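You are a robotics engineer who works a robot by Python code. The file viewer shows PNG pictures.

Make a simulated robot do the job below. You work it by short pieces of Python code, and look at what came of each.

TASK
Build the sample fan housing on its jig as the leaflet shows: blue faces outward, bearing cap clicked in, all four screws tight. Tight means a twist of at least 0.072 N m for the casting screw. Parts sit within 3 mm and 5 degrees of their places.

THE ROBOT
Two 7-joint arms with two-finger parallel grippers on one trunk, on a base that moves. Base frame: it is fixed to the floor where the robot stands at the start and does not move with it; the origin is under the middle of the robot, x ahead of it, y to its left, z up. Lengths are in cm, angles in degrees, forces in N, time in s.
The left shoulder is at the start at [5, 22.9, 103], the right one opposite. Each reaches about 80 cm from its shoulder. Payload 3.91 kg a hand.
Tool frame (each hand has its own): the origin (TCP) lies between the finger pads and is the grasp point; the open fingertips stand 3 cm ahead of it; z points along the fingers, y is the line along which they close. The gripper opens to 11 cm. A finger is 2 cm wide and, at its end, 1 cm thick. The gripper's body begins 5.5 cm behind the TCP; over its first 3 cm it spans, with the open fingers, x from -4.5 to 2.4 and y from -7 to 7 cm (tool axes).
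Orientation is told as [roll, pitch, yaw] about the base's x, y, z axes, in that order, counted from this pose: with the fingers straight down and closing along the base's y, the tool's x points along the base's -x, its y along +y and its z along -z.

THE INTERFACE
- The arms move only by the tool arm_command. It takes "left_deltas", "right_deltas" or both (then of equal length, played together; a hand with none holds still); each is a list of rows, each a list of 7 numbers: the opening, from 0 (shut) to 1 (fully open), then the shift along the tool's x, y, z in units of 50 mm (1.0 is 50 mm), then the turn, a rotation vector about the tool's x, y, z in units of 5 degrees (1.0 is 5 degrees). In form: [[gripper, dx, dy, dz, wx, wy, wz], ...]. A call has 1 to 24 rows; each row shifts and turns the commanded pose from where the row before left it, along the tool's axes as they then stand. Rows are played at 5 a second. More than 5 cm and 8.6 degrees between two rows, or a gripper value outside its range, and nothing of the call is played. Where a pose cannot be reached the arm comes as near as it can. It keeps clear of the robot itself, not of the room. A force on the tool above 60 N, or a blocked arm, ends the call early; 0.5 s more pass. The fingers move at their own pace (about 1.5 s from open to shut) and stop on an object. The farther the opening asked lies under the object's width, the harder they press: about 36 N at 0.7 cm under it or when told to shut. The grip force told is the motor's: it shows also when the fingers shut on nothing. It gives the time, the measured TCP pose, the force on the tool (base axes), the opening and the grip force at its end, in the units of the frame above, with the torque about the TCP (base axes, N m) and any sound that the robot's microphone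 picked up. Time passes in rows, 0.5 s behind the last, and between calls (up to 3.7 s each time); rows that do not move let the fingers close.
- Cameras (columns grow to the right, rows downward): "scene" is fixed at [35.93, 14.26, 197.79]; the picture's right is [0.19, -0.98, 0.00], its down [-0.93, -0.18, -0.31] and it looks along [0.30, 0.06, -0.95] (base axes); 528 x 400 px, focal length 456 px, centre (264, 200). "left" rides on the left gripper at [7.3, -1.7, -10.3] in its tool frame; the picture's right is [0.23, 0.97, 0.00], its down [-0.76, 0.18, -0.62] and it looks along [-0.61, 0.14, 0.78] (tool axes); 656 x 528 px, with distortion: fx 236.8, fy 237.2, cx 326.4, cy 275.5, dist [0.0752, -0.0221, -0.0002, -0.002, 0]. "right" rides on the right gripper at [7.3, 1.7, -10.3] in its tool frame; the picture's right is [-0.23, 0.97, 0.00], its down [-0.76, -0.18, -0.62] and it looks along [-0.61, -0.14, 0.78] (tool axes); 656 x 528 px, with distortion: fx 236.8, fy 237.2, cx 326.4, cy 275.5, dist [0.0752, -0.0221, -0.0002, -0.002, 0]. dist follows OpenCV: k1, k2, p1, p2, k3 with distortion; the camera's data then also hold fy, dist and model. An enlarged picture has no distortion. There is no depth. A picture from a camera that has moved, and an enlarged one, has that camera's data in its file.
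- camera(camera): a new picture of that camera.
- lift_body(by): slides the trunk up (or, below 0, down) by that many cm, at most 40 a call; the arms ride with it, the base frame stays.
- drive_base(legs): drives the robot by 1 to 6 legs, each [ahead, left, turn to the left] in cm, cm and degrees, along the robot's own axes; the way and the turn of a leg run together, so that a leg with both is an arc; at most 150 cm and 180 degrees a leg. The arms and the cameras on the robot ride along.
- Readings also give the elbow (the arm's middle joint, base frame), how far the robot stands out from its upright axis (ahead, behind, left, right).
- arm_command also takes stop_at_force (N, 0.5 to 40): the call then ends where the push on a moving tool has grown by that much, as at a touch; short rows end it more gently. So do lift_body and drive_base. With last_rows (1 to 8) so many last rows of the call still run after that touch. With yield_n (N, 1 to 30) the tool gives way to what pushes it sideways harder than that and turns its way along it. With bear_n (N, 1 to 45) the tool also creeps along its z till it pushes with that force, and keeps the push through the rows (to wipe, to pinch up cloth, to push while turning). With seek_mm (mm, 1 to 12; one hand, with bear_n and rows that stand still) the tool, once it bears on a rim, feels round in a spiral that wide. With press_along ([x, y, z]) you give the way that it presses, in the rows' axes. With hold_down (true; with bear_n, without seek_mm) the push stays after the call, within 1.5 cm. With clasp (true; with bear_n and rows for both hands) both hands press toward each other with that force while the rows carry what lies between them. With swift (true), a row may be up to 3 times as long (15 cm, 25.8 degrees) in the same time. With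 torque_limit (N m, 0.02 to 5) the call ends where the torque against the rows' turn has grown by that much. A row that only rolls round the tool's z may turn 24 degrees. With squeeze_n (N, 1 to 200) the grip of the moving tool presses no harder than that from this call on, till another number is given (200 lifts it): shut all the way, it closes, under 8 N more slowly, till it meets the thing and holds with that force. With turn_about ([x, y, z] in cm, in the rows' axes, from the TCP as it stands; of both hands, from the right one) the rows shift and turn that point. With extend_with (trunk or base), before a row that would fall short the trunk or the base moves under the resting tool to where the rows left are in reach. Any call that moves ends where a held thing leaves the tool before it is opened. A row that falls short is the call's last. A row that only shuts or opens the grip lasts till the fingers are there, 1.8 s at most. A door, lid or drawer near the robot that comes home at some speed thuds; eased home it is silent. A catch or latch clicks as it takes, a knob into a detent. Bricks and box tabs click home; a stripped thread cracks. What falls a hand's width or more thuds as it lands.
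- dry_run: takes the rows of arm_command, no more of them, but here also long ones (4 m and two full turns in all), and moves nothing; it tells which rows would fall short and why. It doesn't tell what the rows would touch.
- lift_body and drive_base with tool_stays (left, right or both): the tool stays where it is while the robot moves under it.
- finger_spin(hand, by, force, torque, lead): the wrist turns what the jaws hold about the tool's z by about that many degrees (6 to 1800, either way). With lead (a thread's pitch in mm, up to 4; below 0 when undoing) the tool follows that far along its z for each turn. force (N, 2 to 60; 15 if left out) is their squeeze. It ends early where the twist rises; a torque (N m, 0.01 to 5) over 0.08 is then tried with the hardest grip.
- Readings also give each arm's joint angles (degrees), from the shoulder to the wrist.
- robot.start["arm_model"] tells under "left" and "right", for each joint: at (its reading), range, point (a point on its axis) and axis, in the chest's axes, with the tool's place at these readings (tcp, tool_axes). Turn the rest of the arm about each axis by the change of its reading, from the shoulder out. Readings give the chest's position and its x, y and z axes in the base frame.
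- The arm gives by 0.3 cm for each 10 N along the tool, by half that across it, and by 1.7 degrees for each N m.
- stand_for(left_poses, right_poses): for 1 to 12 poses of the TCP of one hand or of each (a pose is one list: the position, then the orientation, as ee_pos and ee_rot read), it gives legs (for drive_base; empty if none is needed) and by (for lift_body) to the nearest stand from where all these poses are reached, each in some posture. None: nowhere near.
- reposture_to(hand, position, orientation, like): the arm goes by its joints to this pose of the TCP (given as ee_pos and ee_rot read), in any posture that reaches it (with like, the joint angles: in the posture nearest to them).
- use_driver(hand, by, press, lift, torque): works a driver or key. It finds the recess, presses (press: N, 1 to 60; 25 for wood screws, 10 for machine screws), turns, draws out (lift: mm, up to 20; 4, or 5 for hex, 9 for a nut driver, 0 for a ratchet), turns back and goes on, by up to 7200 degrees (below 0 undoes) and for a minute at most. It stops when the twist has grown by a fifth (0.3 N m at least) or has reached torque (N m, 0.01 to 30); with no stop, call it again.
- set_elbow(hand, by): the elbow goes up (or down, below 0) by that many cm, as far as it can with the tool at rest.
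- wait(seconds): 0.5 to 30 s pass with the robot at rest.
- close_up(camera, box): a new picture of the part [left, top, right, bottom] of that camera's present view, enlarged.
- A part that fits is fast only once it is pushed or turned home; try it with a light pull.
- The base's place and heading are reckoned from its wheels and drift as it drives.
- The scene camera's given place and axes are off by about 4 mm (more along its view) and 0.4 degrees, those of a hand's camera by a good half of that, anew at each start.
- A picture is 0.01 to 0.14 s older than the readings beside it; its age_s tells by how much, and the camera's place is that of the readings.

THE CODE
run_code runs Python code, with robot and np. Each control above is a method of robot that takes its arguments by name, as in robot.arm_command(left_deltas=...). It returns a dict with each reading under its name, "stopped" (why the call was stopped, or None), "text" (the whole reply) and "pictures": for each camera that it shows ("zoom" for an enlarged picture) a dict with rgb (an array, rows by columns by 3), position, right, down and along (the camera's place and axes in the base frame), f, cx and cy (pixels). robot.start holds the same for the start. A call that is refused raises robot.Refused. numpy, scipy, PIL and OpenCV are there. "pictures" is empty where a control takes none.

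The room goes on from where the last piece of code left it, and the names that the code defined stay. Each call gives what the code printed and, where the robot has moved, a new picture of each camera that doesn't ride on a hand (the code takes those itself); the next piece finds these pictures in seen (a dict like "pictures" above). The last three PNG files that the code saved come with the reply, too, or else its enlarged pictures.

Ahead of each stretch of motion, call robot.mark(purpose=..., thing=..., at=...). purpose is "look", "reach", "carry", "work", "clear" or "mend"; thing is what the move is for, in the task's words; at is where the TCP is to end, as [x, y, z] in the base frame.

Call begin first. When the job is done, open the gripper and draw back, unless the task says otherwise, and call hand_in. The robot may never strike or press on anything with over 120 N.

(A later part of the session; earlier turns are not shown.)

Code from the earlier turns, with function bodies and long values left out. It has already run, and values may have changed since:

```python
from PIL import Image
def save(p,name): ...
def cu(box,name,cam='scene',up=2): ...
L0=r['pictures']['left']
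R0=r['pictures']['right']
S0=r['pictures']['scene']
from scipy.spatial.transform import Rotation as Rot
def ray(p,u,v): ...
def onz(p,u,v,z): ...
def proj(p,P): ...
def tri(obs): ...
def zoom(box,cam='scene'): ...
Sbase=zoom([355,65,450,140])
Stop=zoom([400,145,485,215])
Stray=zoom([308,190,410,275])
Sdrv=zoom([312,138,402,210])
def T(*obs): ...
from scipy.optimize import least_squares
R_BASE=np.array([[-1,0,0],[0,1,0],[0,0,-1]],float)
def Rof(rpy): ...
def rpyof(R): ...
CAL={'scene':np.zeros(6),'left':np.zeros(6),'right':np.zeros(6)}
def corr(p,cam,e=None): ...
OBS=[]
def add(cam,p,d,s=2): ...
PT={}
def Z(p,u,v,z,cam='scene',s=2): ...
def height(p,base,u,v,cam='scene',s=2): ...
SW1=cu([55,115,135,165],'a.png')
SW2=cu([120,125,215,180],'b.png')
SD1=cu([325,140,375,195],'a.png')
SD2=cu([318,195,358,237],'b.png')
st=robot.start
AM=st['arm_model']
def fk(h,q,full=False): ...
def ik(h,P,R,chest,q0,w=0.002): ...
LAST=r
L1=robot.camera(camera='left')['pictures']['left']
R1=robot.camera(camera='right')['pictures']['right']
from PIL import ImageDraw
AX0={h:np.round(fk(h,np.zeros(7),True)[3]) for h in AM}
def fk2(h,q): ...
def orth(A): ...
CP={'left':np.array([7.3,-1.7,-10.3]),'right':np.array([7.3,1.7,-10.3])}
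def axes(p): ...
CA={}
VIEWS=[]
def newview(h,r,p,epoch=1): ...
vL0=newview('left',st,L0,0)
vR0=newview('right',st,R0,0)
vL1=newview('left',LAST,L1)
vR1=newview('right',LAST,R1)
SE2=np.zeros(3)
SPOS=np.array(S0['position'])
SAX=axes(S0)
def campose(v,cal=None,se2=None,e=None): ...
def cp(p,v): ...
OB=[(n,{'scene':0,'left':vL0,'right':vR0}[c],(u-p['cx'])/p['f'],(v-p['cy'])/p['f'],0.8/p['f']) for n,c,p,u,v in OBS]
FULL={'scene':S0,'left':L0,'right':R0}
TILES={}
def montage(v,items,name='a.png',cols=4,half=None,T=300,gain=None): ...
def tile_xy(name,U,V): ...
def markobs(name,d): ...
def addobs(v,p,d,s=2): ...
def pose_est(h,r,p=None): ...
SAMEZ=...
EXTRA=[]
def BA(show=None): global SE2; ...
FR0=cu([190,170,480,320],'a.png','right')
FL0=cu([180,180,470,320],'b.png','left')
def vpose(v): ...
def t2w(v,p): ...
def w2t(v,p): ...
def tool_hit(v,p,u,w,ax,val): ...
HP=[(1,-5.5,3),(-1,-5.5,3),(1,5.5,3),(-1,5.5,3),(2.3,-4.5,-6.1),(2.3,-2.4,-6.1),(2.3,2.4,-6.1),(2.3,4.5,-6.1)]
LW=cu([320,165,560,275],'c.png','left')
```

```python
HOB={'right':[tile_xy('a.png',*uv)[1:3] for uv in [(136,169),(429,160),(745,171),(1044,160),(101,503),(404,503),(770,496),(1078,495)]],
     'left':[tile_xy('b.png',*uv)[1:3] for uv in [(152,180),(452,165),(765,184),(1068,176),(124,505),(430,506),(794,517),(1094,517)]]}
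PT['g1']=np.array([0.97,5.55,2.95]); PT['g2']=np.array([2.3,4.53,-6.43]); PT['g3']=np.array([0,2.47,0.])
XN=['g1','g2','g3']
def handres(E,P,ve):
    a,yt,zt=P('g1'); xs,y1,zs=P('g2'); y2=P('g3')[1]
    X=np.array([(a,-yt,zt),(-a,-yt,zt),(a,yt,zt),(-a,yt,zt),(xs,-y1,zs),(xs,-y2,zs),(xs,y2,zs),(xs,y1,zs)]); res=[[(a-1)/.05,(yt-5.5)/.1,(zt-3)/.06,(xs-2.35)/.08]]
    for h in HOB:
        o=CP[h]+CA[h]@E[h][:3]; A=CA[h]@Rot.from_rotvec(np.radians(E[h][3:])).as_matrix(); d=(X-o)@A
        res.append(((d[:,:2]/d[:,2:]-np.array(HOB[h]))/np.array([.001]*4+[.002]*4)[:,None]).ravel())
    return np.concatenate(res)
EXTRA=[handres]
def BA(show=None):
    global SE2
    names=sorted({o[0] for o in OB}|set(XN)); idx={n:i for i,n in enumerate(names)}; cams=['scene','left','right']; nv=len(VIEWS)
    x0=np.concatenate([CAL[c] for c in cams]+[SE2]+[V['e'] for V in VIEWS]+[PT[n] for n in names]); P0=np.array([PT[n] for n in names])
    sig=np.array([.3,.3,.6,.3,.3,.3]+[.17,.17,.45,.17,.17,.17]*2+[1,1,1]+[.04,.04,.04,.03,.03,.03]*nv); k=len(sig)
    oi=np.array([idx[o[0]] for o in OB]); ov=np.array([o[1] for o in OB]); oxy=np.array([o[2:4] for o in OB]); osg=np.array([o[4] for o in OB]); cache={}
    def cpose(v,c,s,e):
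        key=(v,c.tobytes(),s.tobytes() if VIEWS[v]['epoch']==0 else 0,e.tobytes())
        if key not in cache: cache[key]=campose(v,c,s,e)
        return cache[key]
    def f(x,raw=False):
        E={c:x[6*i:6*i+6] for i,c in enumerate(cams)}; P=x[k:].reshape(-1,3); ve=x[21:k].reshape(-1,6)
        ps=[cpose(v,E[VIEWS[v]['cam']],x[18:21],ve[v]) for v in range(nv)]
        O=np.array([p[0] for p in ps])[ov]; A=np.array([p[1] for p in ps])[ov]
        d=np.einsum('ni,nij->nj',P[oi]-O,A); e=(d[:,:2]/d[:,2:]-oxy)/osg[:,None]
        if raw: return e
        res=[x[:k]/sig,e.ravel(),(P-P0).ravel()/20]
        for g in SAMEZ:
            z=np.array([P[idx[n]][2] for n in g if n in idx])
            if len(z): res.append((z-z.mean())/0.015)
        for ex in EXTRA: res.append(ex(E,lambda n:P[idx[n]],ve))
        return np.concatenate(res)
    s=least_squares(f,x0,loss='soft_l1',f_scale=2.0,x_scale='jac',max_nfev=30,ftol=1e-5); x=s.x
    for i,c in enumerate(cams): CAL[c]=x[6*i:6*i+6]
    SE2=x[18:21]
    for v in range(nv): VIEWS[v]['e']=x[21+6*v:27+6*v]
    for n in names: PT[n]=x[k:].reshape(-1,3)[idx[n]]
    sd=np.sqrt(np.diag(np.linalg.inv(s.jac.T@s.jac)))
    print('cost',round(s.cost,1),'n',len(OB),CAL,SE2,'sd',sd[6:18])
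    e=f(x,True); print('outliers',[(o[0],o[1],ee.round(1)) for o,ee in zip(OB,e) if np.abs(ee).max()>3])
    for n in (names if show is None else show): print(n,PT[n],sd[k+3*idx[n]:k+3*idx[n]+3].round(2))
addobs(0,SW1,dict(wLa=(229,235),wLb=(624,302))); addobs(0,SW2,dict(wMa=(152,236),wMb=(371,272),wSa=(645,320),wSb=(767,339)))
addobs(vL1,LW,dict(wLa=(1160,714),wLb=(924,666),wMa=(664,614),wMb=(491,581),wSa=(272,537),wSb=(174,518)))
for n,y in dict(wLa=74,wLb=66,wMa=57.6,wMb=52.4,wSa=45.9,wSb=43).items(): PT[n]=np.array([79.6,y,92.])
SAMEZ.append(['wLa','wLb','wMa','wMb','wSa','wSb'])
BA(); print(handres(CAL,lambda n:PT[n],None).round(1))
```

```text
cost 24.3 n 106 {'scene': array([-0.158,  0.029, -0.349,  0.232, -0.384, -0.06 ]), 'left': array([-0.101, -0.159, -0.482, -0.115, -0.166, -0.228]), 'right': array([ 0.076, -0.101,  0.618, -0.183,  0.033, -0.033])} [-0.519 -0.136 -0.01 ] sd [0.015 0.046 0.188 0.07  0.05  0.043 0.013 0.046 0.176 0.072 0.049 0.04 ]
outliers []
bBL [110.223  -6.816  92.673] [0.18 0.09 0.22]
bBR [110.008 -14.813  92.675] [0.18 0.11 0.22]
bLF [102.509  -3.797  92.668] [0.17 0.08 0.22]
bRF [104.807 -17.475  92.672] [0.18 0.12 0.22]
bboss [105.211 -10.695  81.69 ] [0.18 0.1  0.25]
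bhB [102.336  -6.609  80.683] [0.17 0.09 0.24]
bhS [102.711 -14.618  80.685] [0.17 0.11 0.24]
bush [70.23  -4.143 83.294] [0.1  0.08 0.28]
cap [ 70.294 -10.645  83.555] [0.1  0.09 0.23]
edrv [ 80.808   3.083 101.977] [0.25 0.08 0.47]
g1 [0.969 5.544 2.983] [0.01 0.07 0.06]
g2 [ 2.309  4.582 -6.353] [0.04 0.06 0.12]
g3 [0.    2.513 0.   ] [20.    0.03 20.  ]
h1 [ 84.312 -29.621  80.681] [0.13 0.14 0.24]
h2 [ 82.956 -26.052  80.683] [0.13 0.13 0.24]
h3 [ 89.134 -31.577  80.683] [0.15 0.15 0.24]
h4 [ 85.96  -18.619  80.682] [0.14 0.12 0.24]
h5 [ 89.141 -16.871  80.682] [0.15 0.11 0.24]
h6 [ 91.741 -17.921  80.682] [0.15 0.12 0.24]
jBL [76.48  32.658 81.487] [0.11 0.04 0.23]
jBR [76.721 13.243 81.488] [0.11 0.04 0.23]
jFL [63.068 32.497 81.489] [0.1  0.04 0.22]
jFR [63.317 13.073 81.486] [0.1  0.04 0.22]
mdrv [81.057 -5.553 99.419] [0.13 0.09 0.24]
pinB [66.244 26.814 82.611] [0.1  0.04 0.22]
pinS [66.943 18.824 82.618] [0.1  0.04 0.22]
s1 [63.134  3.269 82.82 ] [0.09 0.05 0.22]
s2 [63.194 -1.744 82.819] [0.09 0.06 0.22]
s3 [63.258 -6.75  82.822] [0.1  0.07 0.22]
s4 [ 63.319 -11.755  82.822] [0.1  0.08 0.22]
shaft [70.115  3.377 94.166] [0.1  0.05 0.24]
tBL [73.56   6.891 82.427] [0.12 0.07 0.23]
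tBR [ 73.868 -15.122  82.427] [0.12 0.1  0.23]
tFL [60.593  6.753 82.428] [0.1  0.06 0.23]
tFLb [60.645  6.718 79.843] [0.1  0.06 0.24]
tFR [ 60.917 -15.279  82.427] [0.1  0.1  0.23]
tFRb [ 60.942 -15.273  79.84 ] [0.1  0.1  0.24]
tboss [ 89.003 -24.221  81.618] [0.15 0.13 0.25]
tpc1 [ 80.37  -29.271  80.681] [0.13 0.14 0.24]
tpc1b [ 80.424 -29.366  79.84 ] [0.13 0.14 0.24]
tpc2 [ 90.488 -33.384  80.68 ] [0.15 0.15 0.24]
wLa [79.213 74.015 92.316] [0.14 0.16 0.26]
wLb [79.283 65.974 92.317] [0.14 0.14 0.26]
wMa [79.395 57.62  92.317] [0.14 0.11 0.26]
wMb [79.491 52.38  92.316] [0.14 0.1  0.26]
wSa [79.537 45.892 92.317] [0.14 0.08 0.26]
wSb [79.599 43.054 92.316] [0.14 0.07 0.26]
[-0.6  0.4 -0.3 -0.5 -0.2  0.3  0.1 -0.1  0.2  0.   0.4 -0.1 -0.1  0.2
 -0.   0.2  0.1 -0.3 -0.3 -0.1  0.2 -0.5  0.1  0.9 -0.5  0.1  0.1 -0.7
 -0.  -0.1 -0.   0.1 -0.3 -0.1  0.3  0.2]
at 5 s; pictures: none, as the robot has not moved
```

```python
from scipy.spatial.transform import Slerp
from scipy.ndimage import gaussian_filter1d
CMD={h:list(pose_est(h,LAST))+[1.0] for h in AM}
def sync(r,hs=('left','right')):
    global LAST
    LAST=r
    for h in hs: CMD[h][:2]=pose_est(h,r)
def rows_from(h,poses):
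    P,R=CMD[h][:2]; rows=[]
    for p,r,g in poses:
        rows.append([float(np.clip(g,0,1))]+list(R.T@(p-P)/5)+list(np.degrees(Rot.from_matrix(R.T@r).as_rotvec())/5)); P,R=p,r
    return [[float(x) for x in row] for row in rows]
def path(h,wps,v=4.2,w=7.5,blend=2.0,n=None):
    "wps: (pos, rpy|R|None, opening cm|None); rounded corners, eased ends"
    Ps=[CMD[h][0]];Rs=[CMD[h][1]];Gs=[CMD[h][2]]
    for p,r,g in wps:
        Ps.append(np.array(p,float)); Rs.append(Rs[-1] if r is None else (Rof(r) if np.ndim(r)==1 else r)); Gs.append(Gs[-1] if g is None else g/11)
    Ps=np.array(Ps); rot=Rot.from_matrix(Rs)
    seg=np.maximum(np.maximum(np.linalg.norm(np.diff(Ps,axis=0),axis=1)/v,np.degrees((rot[:-1].inv()*rot[1:]).magnitude())/w),1e-3)
    s=np.r_[0,np.cumsum(seg)]; L=s[-1]; t=np.linspace(0,L,800)
    X=np.array([np.interp(t,s,Ps[:,i]) for i in range(3)]).T
    if len(wps)>1 and blend>0:
        Xp=np.vstack([2*X[0]-X[:0:-1],X,2*X[-1]-X[-2::-1]]); X=gaussian_filter1d(Xp,min(190,blend/v/L*800),axis=0)[799:1599]
    N=n or int(np.ceil(L+min(2.5,1.5*np.sqrt(L)))); a=min(2.5,N/2); k=np.linspace(0,N,2001); vel=np.minimum(1,np.minimum(k,N-k)/a); c=np.cumsum(vel); c=c/c[-1]*L
    ts=np.clip(np.interp(np.arange(1,N+1),k,c),0,L); sl=Slerp(s,rot)
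    return [(np.array([np.interp(x,t,X[:,i]) for i in range(3)]),sl(x).as_matrix(),np.interp(x,s,Gs)) for x in ts]
def brief(r,h):
    known=('clock','left_','right_','trunk','robot x','stands out','chest')
    extra=[l for l in r['text'].split('\n') if not l.startswith(known)]
    P,R=pose_est(h,r); print('t',r['clock'],h,'P',P.round(2),'rpy',rpyof(R).round(2),'F',r[h+'_force'],'T',r[h+'_ft_torque'],'w',r[h+'_width'],'gf',r[h+'_grip_force'],'q',r[h+'_joint angles'],'chest',r['chest position'],'stop',r['stopped'],extra)
def play(h,poses,**kw):
    rows=rows_from(h,poses); 
    for i in range(0,len(rows),24):
        r=robot.arm_command(**{h+'_deltas':rows[i:i+24]},**kw)
        if r['stopped']: break
    CMD[h][2]=poses[-1][2]; sync(r); brief(r,h); print('   aim',poses[-1][0].round(2),'rows',len(rows)); return r
def go(h,wps,v=4.2,w=7.5,blend=2.0,n=None,hold=0,**kw):
    ps=path(h,wps,v,w,blend,n); return play(h,ps+[ps[-1]]*hold,**kw)
def dry(h,wps,**k):
    ps=path(h,wps,**k); n=len(ps)
    if n>24: ps=[ps[int(round(i))] for i in np.linspace(0,n-1,24)]
    print(n,'rows:',robot.dry_run(**{h+'_deltas':rows_from(h,ps)})['text'])
def grip(h,cm,n=1,**kw):
    r=robot.arm_command(**{h+'_deltas':[[cm/11,0,0,0,0,0,0]]*n},**kw); CMD[h][2]=cm/11; sync(r); brief(r,h); return r
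def look(h,name=None):
    p=robot.camera(camera=h)['pictures'][h]; v=newview(h,LAST,p); VIEWS[v]['pic']=p
    if name: save(p,name)
    return v
Rg=Rof([0,-25,-1.6]); low=np.array([105.21-0.4,-10.69,80.68+0.12]); Pg=low-Rg@np.array([1,0,3.]); print(Pg)
pre=Pg-13*Rg[:,2]; print(pre)
dry('right',[([90,-8,109],[0,-20,-1.6],6),(pre,Rg,5.6),(Pg,Rg,5.6),(Pg+[-1,0,6],Rg,0),([96,-8,104],Rg,0),([86,2,110],Rg,0),([74,16,109],Rg,0),([68,22.9,100],Rg,0),([67.7,22.9,86],Rg,0)])
chest=np.array(LAST['chest position']); q0=np.array(LAST['left_joint angles'])
qL,e,el=ik('left',np.array([79.3,67,103]),Rof([0,0,90.5]),chest,[110,70,-115,75,100,-88,88]); print(qL.round(0),e,el)
for t in np.linspace(0,1,7):
    P,R,pts,_=fk('left',q0+(qL-q0)*t,True); print('   ',(P+chest).round(0),R[:,2].round(2),(pts[3]+chest).round(0))
```

```text
[104.449 -10.68   83.942]
[ 98.957 -10.527  95.724]
35 rows: every row is in reach
[ 120.   71. -112.   69.   97.  -99.   88.] 0.0001625636880953077 [ 49.808  63.662 117.212]
    [ 72.  38. 116.] [ 0.  0. -1.] [ 47.  55. 134.]
    [ 71.  53. 119.] [ 0.16 -0.05 -0.99] [ 39.  60. 130.]
    [ 68.  64. 115.] [ 0.24 -0.15 -0.96] [ 35.  63. 124.]
    [ 68.  68. 107.] [ 0.24 -0.27 -0.93] [ 35.  65. 117.]
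    [ 71.  68. 101.] [ 0.16 -0.33 -0.93] [ 40.  66. 113.]
    [76. 66. 99.] [ 0.06 -0.25 -0.97] [ 45.  65. 113.]
    [ 79.  67. 103.] [ 0.  0. -1.] [ 50.  64. 117.]
at 5 s; pictures: scene
```

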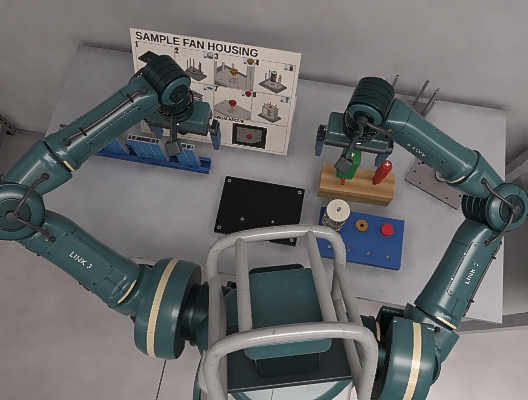

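```python
robot.mark(purpose="reach",thing="long wall",at=[79.3,67,103.5])
try:
    r=robot.reposture_to(hand='left',position=[79.3,67,103.5],orientation=[0,0,90.5],like=[float(x) for x in qL]); sync(r); brief(r,'left')
except robot.Refused as e: print('refused',e)
robot.mark(purpose="reach",thing="base casting",at=[float(x) for x in Pg])
r=go('right',[([90,-8,109],[0,-20,-1.6],6.5),(pre,Rg,5.6)])
vR2=look('right','a.png'); vL2=look('left','b.png')
montage(vR2,[('bboss',PT['bboss'],2.6),'bhB','bhS','bLF','bRF','h5','h6',('tboss',PT['tboss'],3.5)],'c.png')
```

```text
t 9.5 left P [ 79.36  66.95 103.49] rpy [ 0.19  0.   90.58] F [0.5, -0.8, 0.1] T [-0.01, 0.0, 0.0] w 11.01 gf 0.1 q [116.6, 71.6, -106.5, 69.5, 94.6, -101.3, 88.2] chest [34.02, 12.18, 111.89] stop None []
t 12.2 right P [ 98.98 -10.49  95.63] rpy [ -0.22 -25.03  -1.51] F [-0.4, 0.4, 1.1] T [0.01, 0.0, -0.05] w 5.62 gf 0.2 q [94.0, 33.4, -95.3, 70.6, -102.3, 68.9, -138.6] chest [34.02, 12.17, 111.91] stop None ["right joints allow a turn about the tool's z of: [320.0, -30.0]"]
   aim [ 98.96 -10.53  95.72] rows 12
at 12 s; pictures: scene, a.png, b.png, c.png
```

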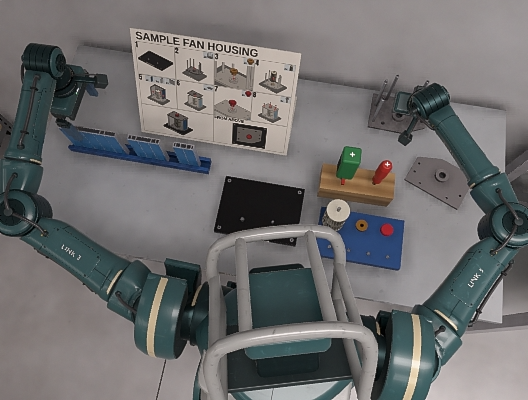

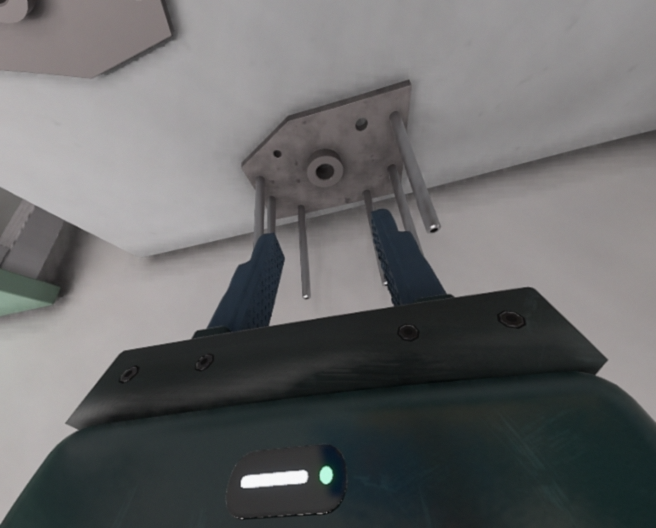

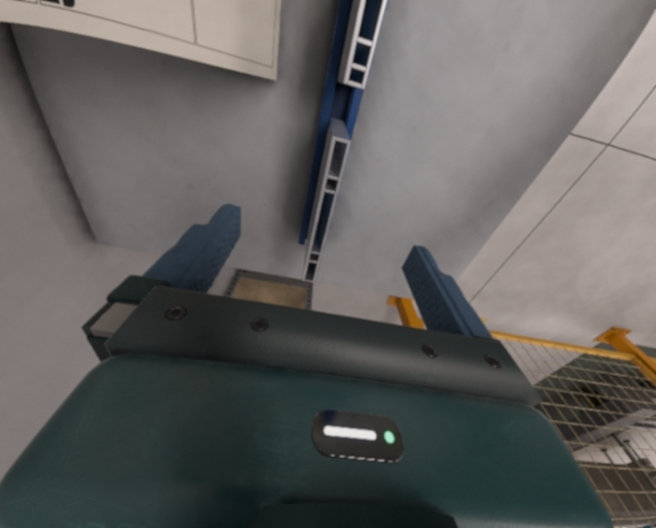

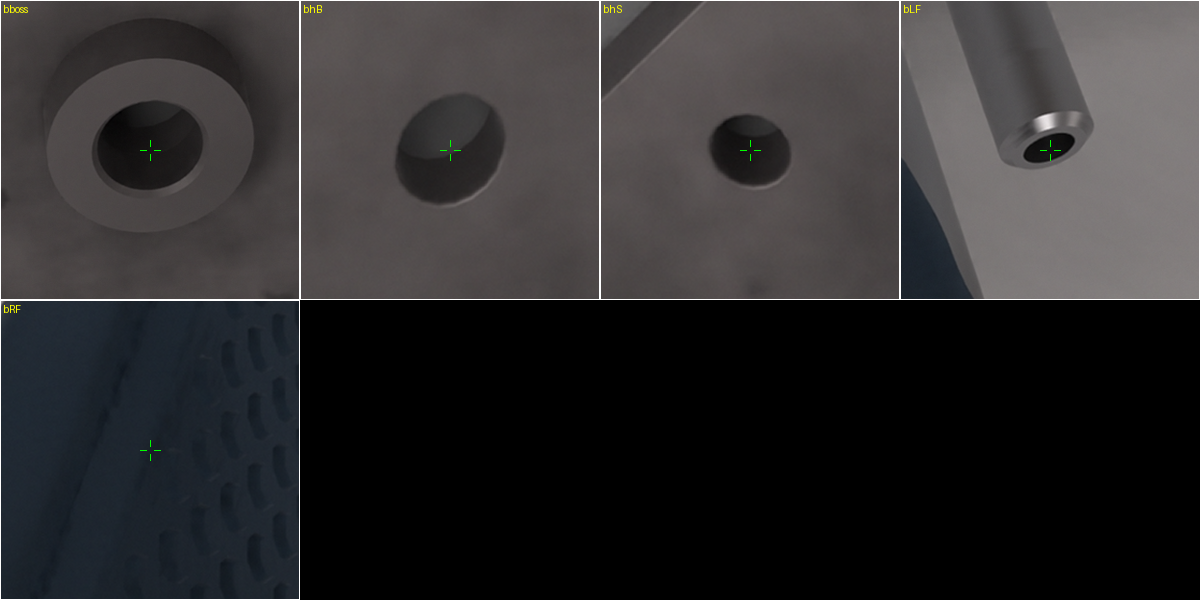

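```python
markobs('c.png',dict(bboss=(150,148),bhB=(450.5,150),bhS=(750,151.5),bLF=(1049,148)))
montage(vR2,['bBR','bBL'],'a.png',cols=2)
montage(vL2,['wLa','wLb','wMa','wMb'],'b.png')
```

```text
at 12 s; pictures: a.png, b.png
```

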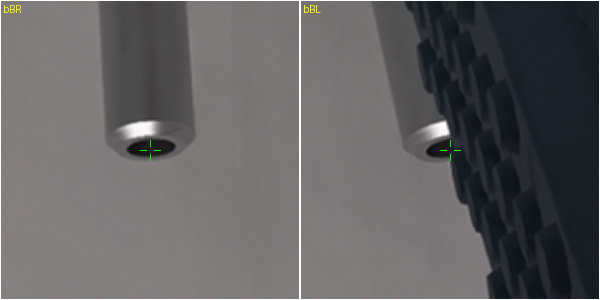

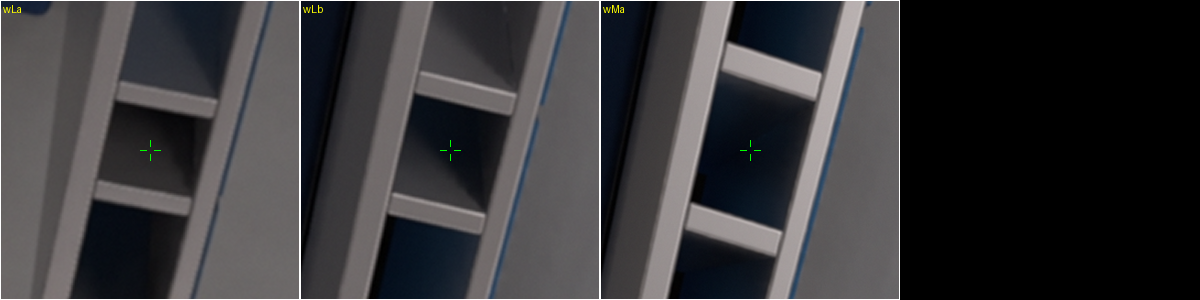

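```python
markobs('a.png',dict(bBR=(150.5,148))); markobs('b.png',dict(wLa=(153.5,149.5),wLb=(451,154.5),wMa=(752,153)))
BA(['bboss','bhB','bhS','bLF','bBL','bBR','bRF','pinB','pinS','jBL','wLa','wLb'])
low=np.array([PT['bboss'][0]-0.4,PT['bboss'][1]+0.01,PT['bhB'][2]+0.15]); Pg=low-Rg@np.array([1,0,3.]); print(Pg)
r=go('right',[(Pg+[0,0,0.7],Rg,5.6)],v=3)
vR3=look('right','a.png')
montage(vR3,[('bboss',PT['bboss'],2.8),'bhB','bhS'],'c.png',cols=3,T=400,gain=0.7)
```

```text
cost 25.7 n 114 {'scene': array([-0.177,  0.022, -0.367,  0.225, -0.379, -0.072]), 'left': array([-0.103, -0.153, -0.497, -0.101, -0.157, -0.234]), 'right': array([ 0.076, -0.095,  0.604, -0.168,  0.034, -0.039])} [-0.526 -0.139 -0.013] sd [0.012 0.04  0.074 0.056 0.038 0.039 0.012 0.039 0.071 0.058 0.043 0.036]
outliers []
bboss [105.201 -10.693  81.673] [0.09 0.05 0.1 ]
bhB [102.334  -6.606  80.672] [0.08 0.04 0.1 ]
bhS [102.725 -14.632  80.67 ] [0.08 0.05 0.1 ]
bLF [102.507  -3.797  92.655] [0.07 0.03 0.08]
bBL [110.226  -6.815  92.659] [0.08 0.04 0.08]
bBR [110.012 -14.813  92.661] [0.09 0.05 0.08]
bRF [104.812 -17.478  92.658] [0.09 0.06 0.09]
pinB [66.225 26.815 82.612] [0.04 0.03 0.1 ]
pinS [66.926 18.825 82.62 ] [0.04 0.03 0.1 ]
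jBL [76.462 32.661 81.489] [0.05 0.03 0.1 ]
wLa [79.185 74.013 92.306] [0.04 0.07 0.1 ]
wLb [79.267 66.008 92.306] [0.04 0.05 0.1 ]
[104.439 -10.673  83.963]
t 14.0 right P [104.7  -10.64  84.71] rpy [  0.43 -24.83  -1.71] F [0.7, 0.0, 0.8] T [-0.01, -0.01, 0.02] w 5.62 gf 0.2 q [81.7, 18.7, -94.4, 39.6, -100.1, 56.5, -153.7] chest [34.02, 12.18, 111.91] stop None ["right joints allow a turn about the tool's z of: [330.0, -20.0]"]
   aim [104.44 -10.67  84.66] rows 7
at 14 s; pictures: scene, a.png, c.png
```

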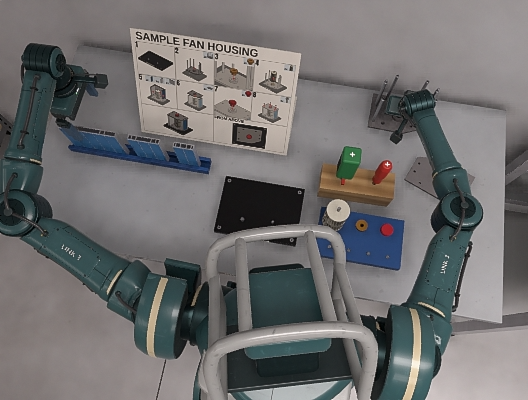

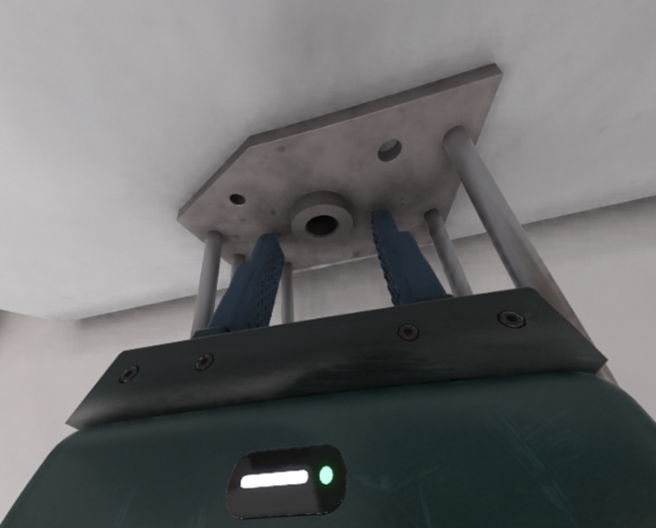

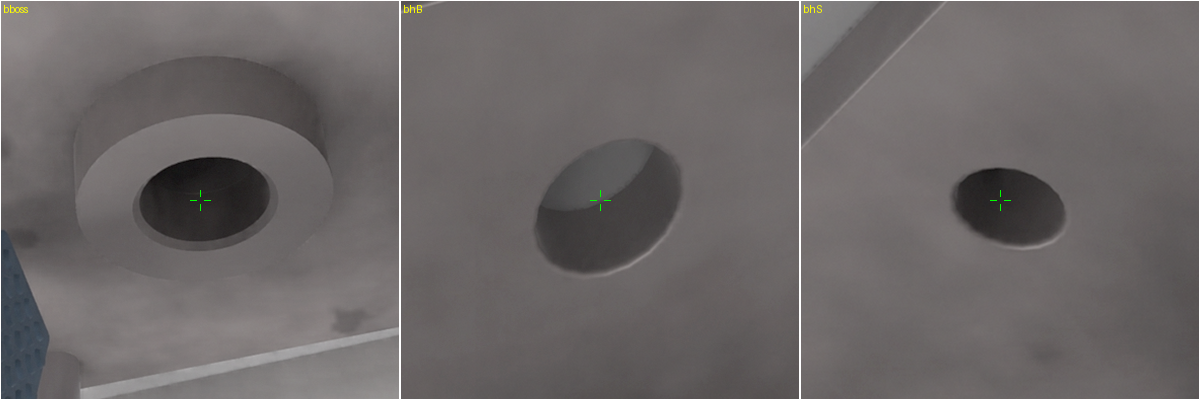

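```python
p=VIEWS[vR3]['pic']; Rc=axes(p)@CA['right'].T; print(p['position']-Rc@CP['right'],rpyof(Rc)); print(LAST['right_ee_pos'],LAST['right_ee_rot'])
C=orth(np.array(LAST['chest axes']).T); P,R=fk2('right',LAST['right_joint angles']); print(C@P+LAST['chest position'],rpyof(C@R))
d=robot.dry_run(right_deltas=[[0.5,0,0,0,0,0,0]]); print(d.keys())
markobs('c.png',dict(bboss=(205.5,203.5),bhB=(608,208),bhS=(1008,209)))
BA(['bboss','bhB','bhS']); print(vpose(vR3)[0],rpyof(vpose(vR3)[1]),w2t(vR3,PT['bboss']))
```

```text
[104.681 -10.711  84.587] [  0.439 -24.73   -1.732]
[104.69, -10.66, 84.7] [0.4, -24.8, -1.7]
[104.707 -10.626  84.713] [  0.504 -24.882  -1.731]
dict_keys(['stopped', 'text', 'every row is in reach', 'pictures'])
cost 27.1 n 117 {'scene': array([-0.165,  0.071, -0.359,  0.245, -0.387, -0.077]), 'left': array([-0.102, -0.151, -0.517, -0.116, -0.158, -0.243]), 'right': array([ 0.073, -0.093,  0.584, -0.189,  0.049, -0.038])} [-0.499 -0.138 -0.008] sd [0.012 0.04  0.071 0.053 0.036 0.038 0.012 0.04  0.068 0.053 0.041 0.035]
outliers []
bboss [105.189 -10.66   81.733] [0.08 0.04 0.09]
bhB [102.332  -6.584  80.727] [0.07 0.03 0.08]
bhS [102.726 -14.608  80.726] [0.07 0.04 0.08]
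[104.673 -10.68   84.659] [  0.438 -24.788  -1.721] [0.759 0.014 2.872]
at 14 s; pictures: scene
```

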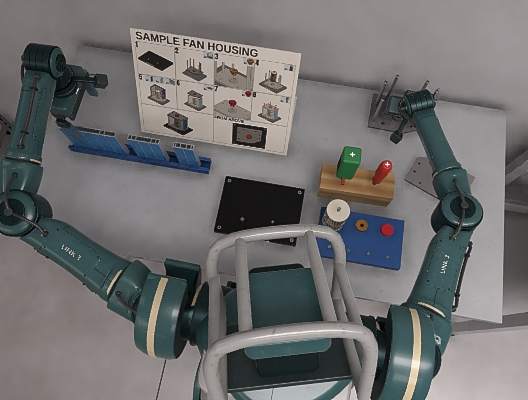

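```python
CMD['right'][:2]=vpose(vR3)
low=np.array([PT['bboss'][0]-0.42,PT['bboss'][1]+0.01,PT['bhB'][2]+0.1]); Pg=low-Rg@np.array([1,0,3.])
r=go('right',[(Pg,Rg,4.6)],v=0.5,stop_at_force=6)
if not r['stopped']: r=grip('right',0)
vR4=look('right','a.png')
montage(vR4,[('bboss',PT['bboss'],2.8),'bhB','bhS'],'c.png',cols=3,T=400,gain=0.7)
```

```text
t 15.2 right P [104.14 -10.61  84.01] rpy [ -0.36 -25.08  -1.44] F [0.8, 0.3, 0.3] T [-0.03, 0.02, -0.01] w 4.76 gf 0.1 q [81.4, 20.0, -95.5, 42.8, -101.7, 56.0, -150.9] chest [34.02, 12.18, 111.91] stop None ["right joints allow a turn about the tool's z of: [330.0, -20.0]"]
   aim [104.41 -10.64  83.97] rows 4
t 16.0 right P [104.15 -10.66  84.03] rpy [ -0.39 -25.08  -1.43] F [-0.7, 1.6, 0.2] T [-0.04, 0.06, -0.03] w 3.58 gf 35.6 q [81.4, 20.0, -95.5, 42.7, -101.7, 56.0, -151.0] chest [34.01, 12.19, 111.91] stop None ["right joints allow a turn about the tool's z of: [330.0, -20.0]"]
at 16 s; pictures: scene, a.png, c.png
```

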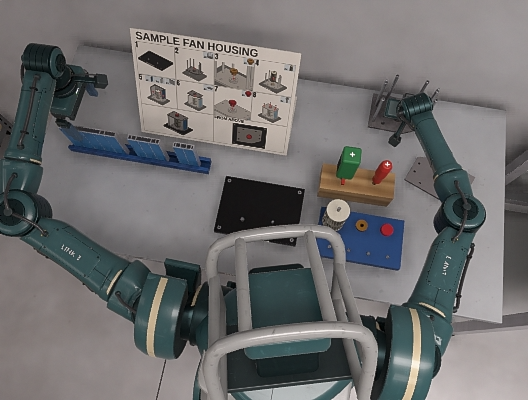

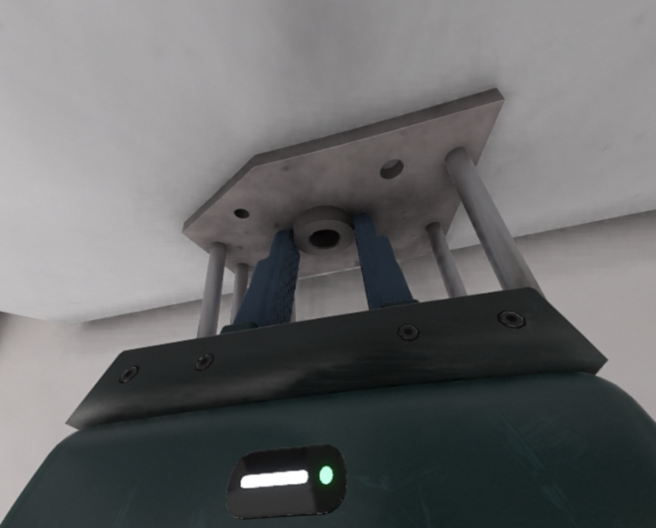

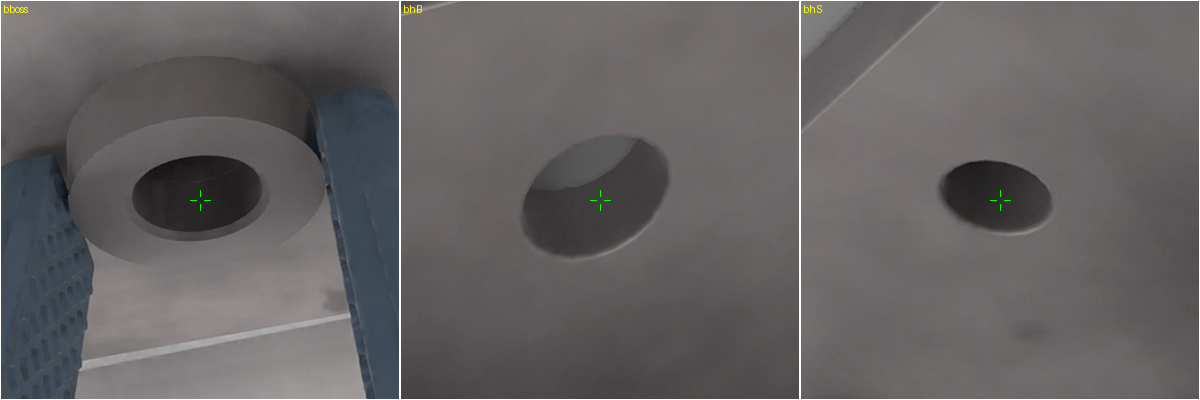

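```python
def play(h,poses,**kw):
    global LAST
    rows=rows_from(h,poses)
    for i in range(0,len(rows),24):
        r=robot.arm_command(**{h+'_deltas':rows[i:i+24]},**kw)
        if r['stopped']: break
    LAST=r; CMD[h]=list(poses[-1])
    if r['stopped'] or 'bear_n' in kw or 'yield_n' in kw: sync(r,[h])
    brief(r,h); print('   aim',poses[-1][0].round(2),'rows',len(rows)); return r
def grip(h,cm,n=1,**kw):
    global LAST
    r=robot.arm_command(**{h+'_deltas':[[cm/11,0,0,0,0,0,0]]*n},**kw); CMD[h][2]=cm/11; LAST=r; brief(r,h); return r
def mark(purpose,thing,at): robot.mark(purpose=purpose,thing=thing,at=[float(x) for x in at])
CMD['left']=[np.array([79.3,67,103.5]),Rof([0,0,90.5]),1.0]
markobs('c.png',dict(bboss=(197,198),bhB=(596,197.5),bhS=(995.5,198)))
BA(['bboss','bhB','bhS','pinB','pinS','jBL'])
HELD={n:w2t(vR4,PT[n]) for n in ['bboss','bhB','bhS','bLF','bBL','bBR','bRF']}
mark("carry","base casting",[68.2,22.85,85.7])
r=go('right',[(CMD['right'][0]+[-0.5,0,3.5],None,None)],v=1.5)
vR5=look('right','a.png')
montage(vR5,[(n,t2w(vR5,HELD[n]),s) for n,s in [('bboss',2.8),('bhB',1.5),('bhS',1.5)]],'c.png',cols=3,T=400,gain=0.7)
```

```text
cost 27.6 n 120 {'scene': array([-0.17 ,  0.06 , -0.364,  0.241, -0.383, -0.074]), 'left': array([-0.102, -0.151, -0.514, -0.112, -0.159, -0.24 ]), 'right': array([ 0.074, -0.094,  0.588, -0.184,  0.043, -0.037])} [-0.507 -0.138 -0.009] sd [0.011 0.04  0.069 0.052 0.036 0.038 0.012 0.039 0.066 0.051 0.04  0.035]
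outliers []
bboss [105.192 -10.674  81.713] [0.07 0.03 0.08]
bhB [102.33   -6.592  80.716] [0.06 0.02 0.07]
bhS [102.725 -14.618  80.715] [0.07 0.03 0.08]
pinB [66.23  26.815 82.646] [0.04 0.03 0.09]
pinS [66.931 18.827 82.653] [0.04 0.03 0.09]
jBL [76.462 32.66  81.523] [0.04 0.03 0.09]
t 17.5 right P [103.62 -10.68  87.51] rpy [ -0.3  -25.1   -1.46] F [0.1, 0.0, -4.4] T [0.0, 0.12, 0.01] w 3.53 gf 36.1 q [85.0, 23.1, -95.4, 49.1, -102.0, 59.6, -148.2] chest [34.07, 12.16, 111.91] stop None ["right joints allow a turn about the tool's z of: [320.0, -20.0]"]
   aim [103.65 -10.66  87.53] rows 5
at 17 s; pictures: scene, a.png, c.png
```

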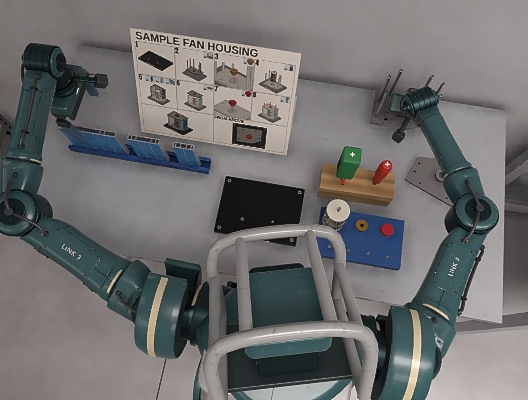

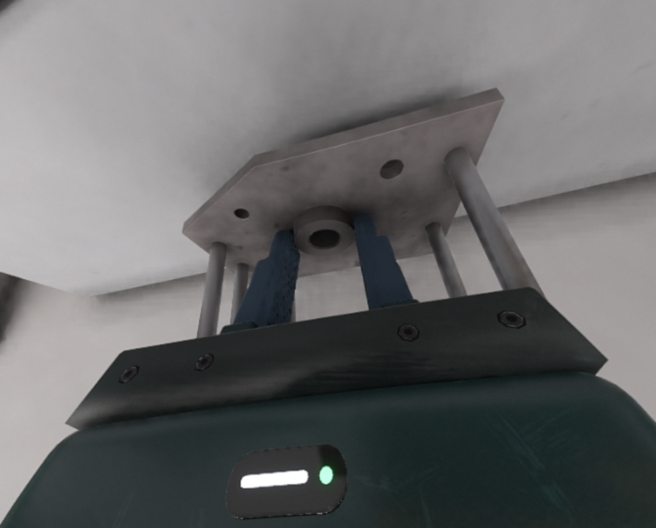

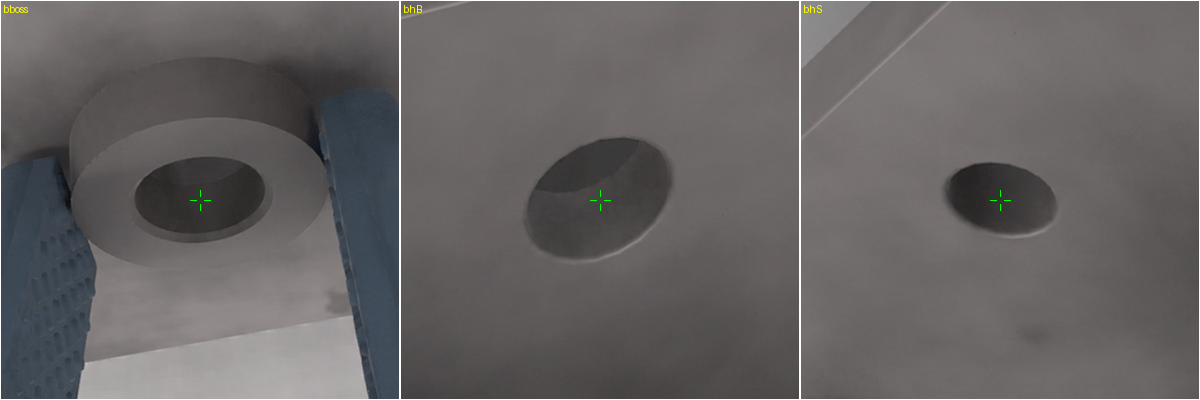

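```python
def Rz(a): return Rot.from_euler('z',a,degrees=True).as_matrix()
def ang(d): return np.degrees(np.arctan2(d[1],d[0]))
P4,R4=vpose(vR4)
dth=ang(PT['pinB']-PT['pinS'])-ang(PT['bhB']-PT['bhS']); Rt=Rz(dth)@R4
zj=PT['jBL'][2]; mid=(PT['pinB']+PT['pinS'])/2; mid[2]=zj+0.8
Pt=mid-Rt@(HELD['bhB']+HELD['bhS'])/2; print(dth,Pt,rpyof(Rt),Pt+Rt@HELD['bboss'])
wps=[([98,-8,102],None,None),([90,-2,110],None,None),([78,11,110],Rt,None),(Pt+[0.5,-1,15],Rt,None),(Pt+[0,0,6.5],Rt,None)]
dry('right',wps)
r=go('right',wps,v=3.8,blend=3)
vR6=look('right','a.png')
montage(vR6,[(n,t2w(vR6,HELD[n]),s) for n,s in [('bboss',2.8),('bhB',1.5),('bhS',1.5)]]+['pinB','pinS','jFL','jFR','s1'],'c.png',gain=0.7)
```

```text
2.2026876303816607 [68.214 22.863 85.663] [ -0.41  -25.065   0.763] [69.247 22.855 83.321]
20 rows: every row is in reach
t 19.7 right P [ 89.98  -1.76 109.27] rpy [ -0.25 -25.35  -1.58] F [0.0, 0.0, 0.9] T [-0.03, 0.0, -0.03] w 0.0 gf 28.2 q [109.9, 31.3, -91.5, 88.8, -95.1, 86.2, -121.3] chest [33.99, 12.03, 111.82] stop stopped in row 10 (right hand): the held thing left the tool; the commanded pose is now the measured one ["right joints allow a turn about the tool's z of: [290.0, -50.0]", 'heard: thud', 'stopped in row 10 (right hand): the held thing left the tool; the commanded pose is now the measured one']
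   aim [68.21 22.86 92.16] rows 22
at 20 s; pictures: scene, a.png, c.png
```

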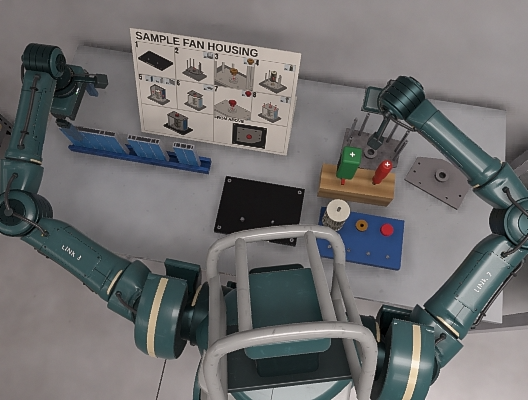

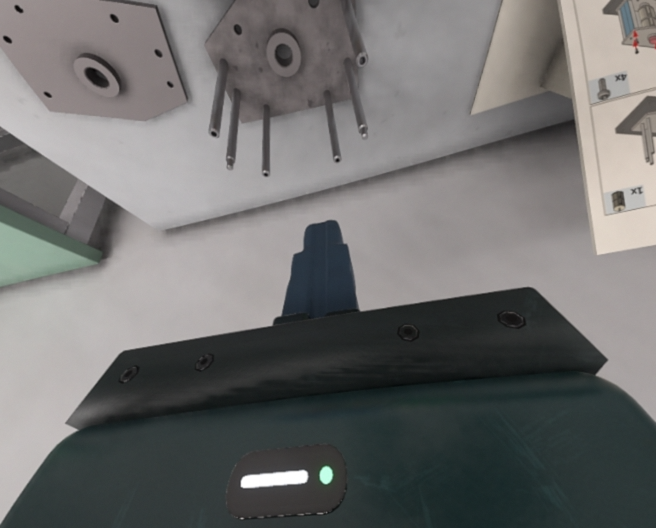

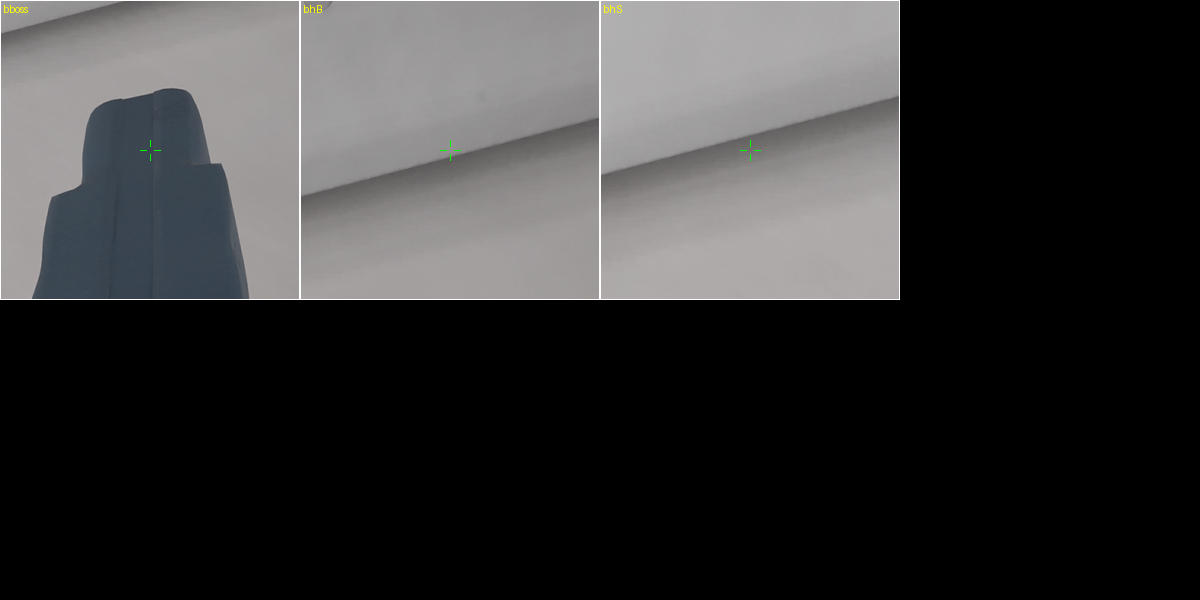

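```python
CZ=cu([185,0,405,185],'a.png','right')
SZ=cu([315,110,425,205],'b.png')
montage(0,['edrv','mdrv','h1','h4','h6','s1','bush','shaft'],'c.png')
```

```text
at 20 s; pictures: a.png, b.png, c.png
```

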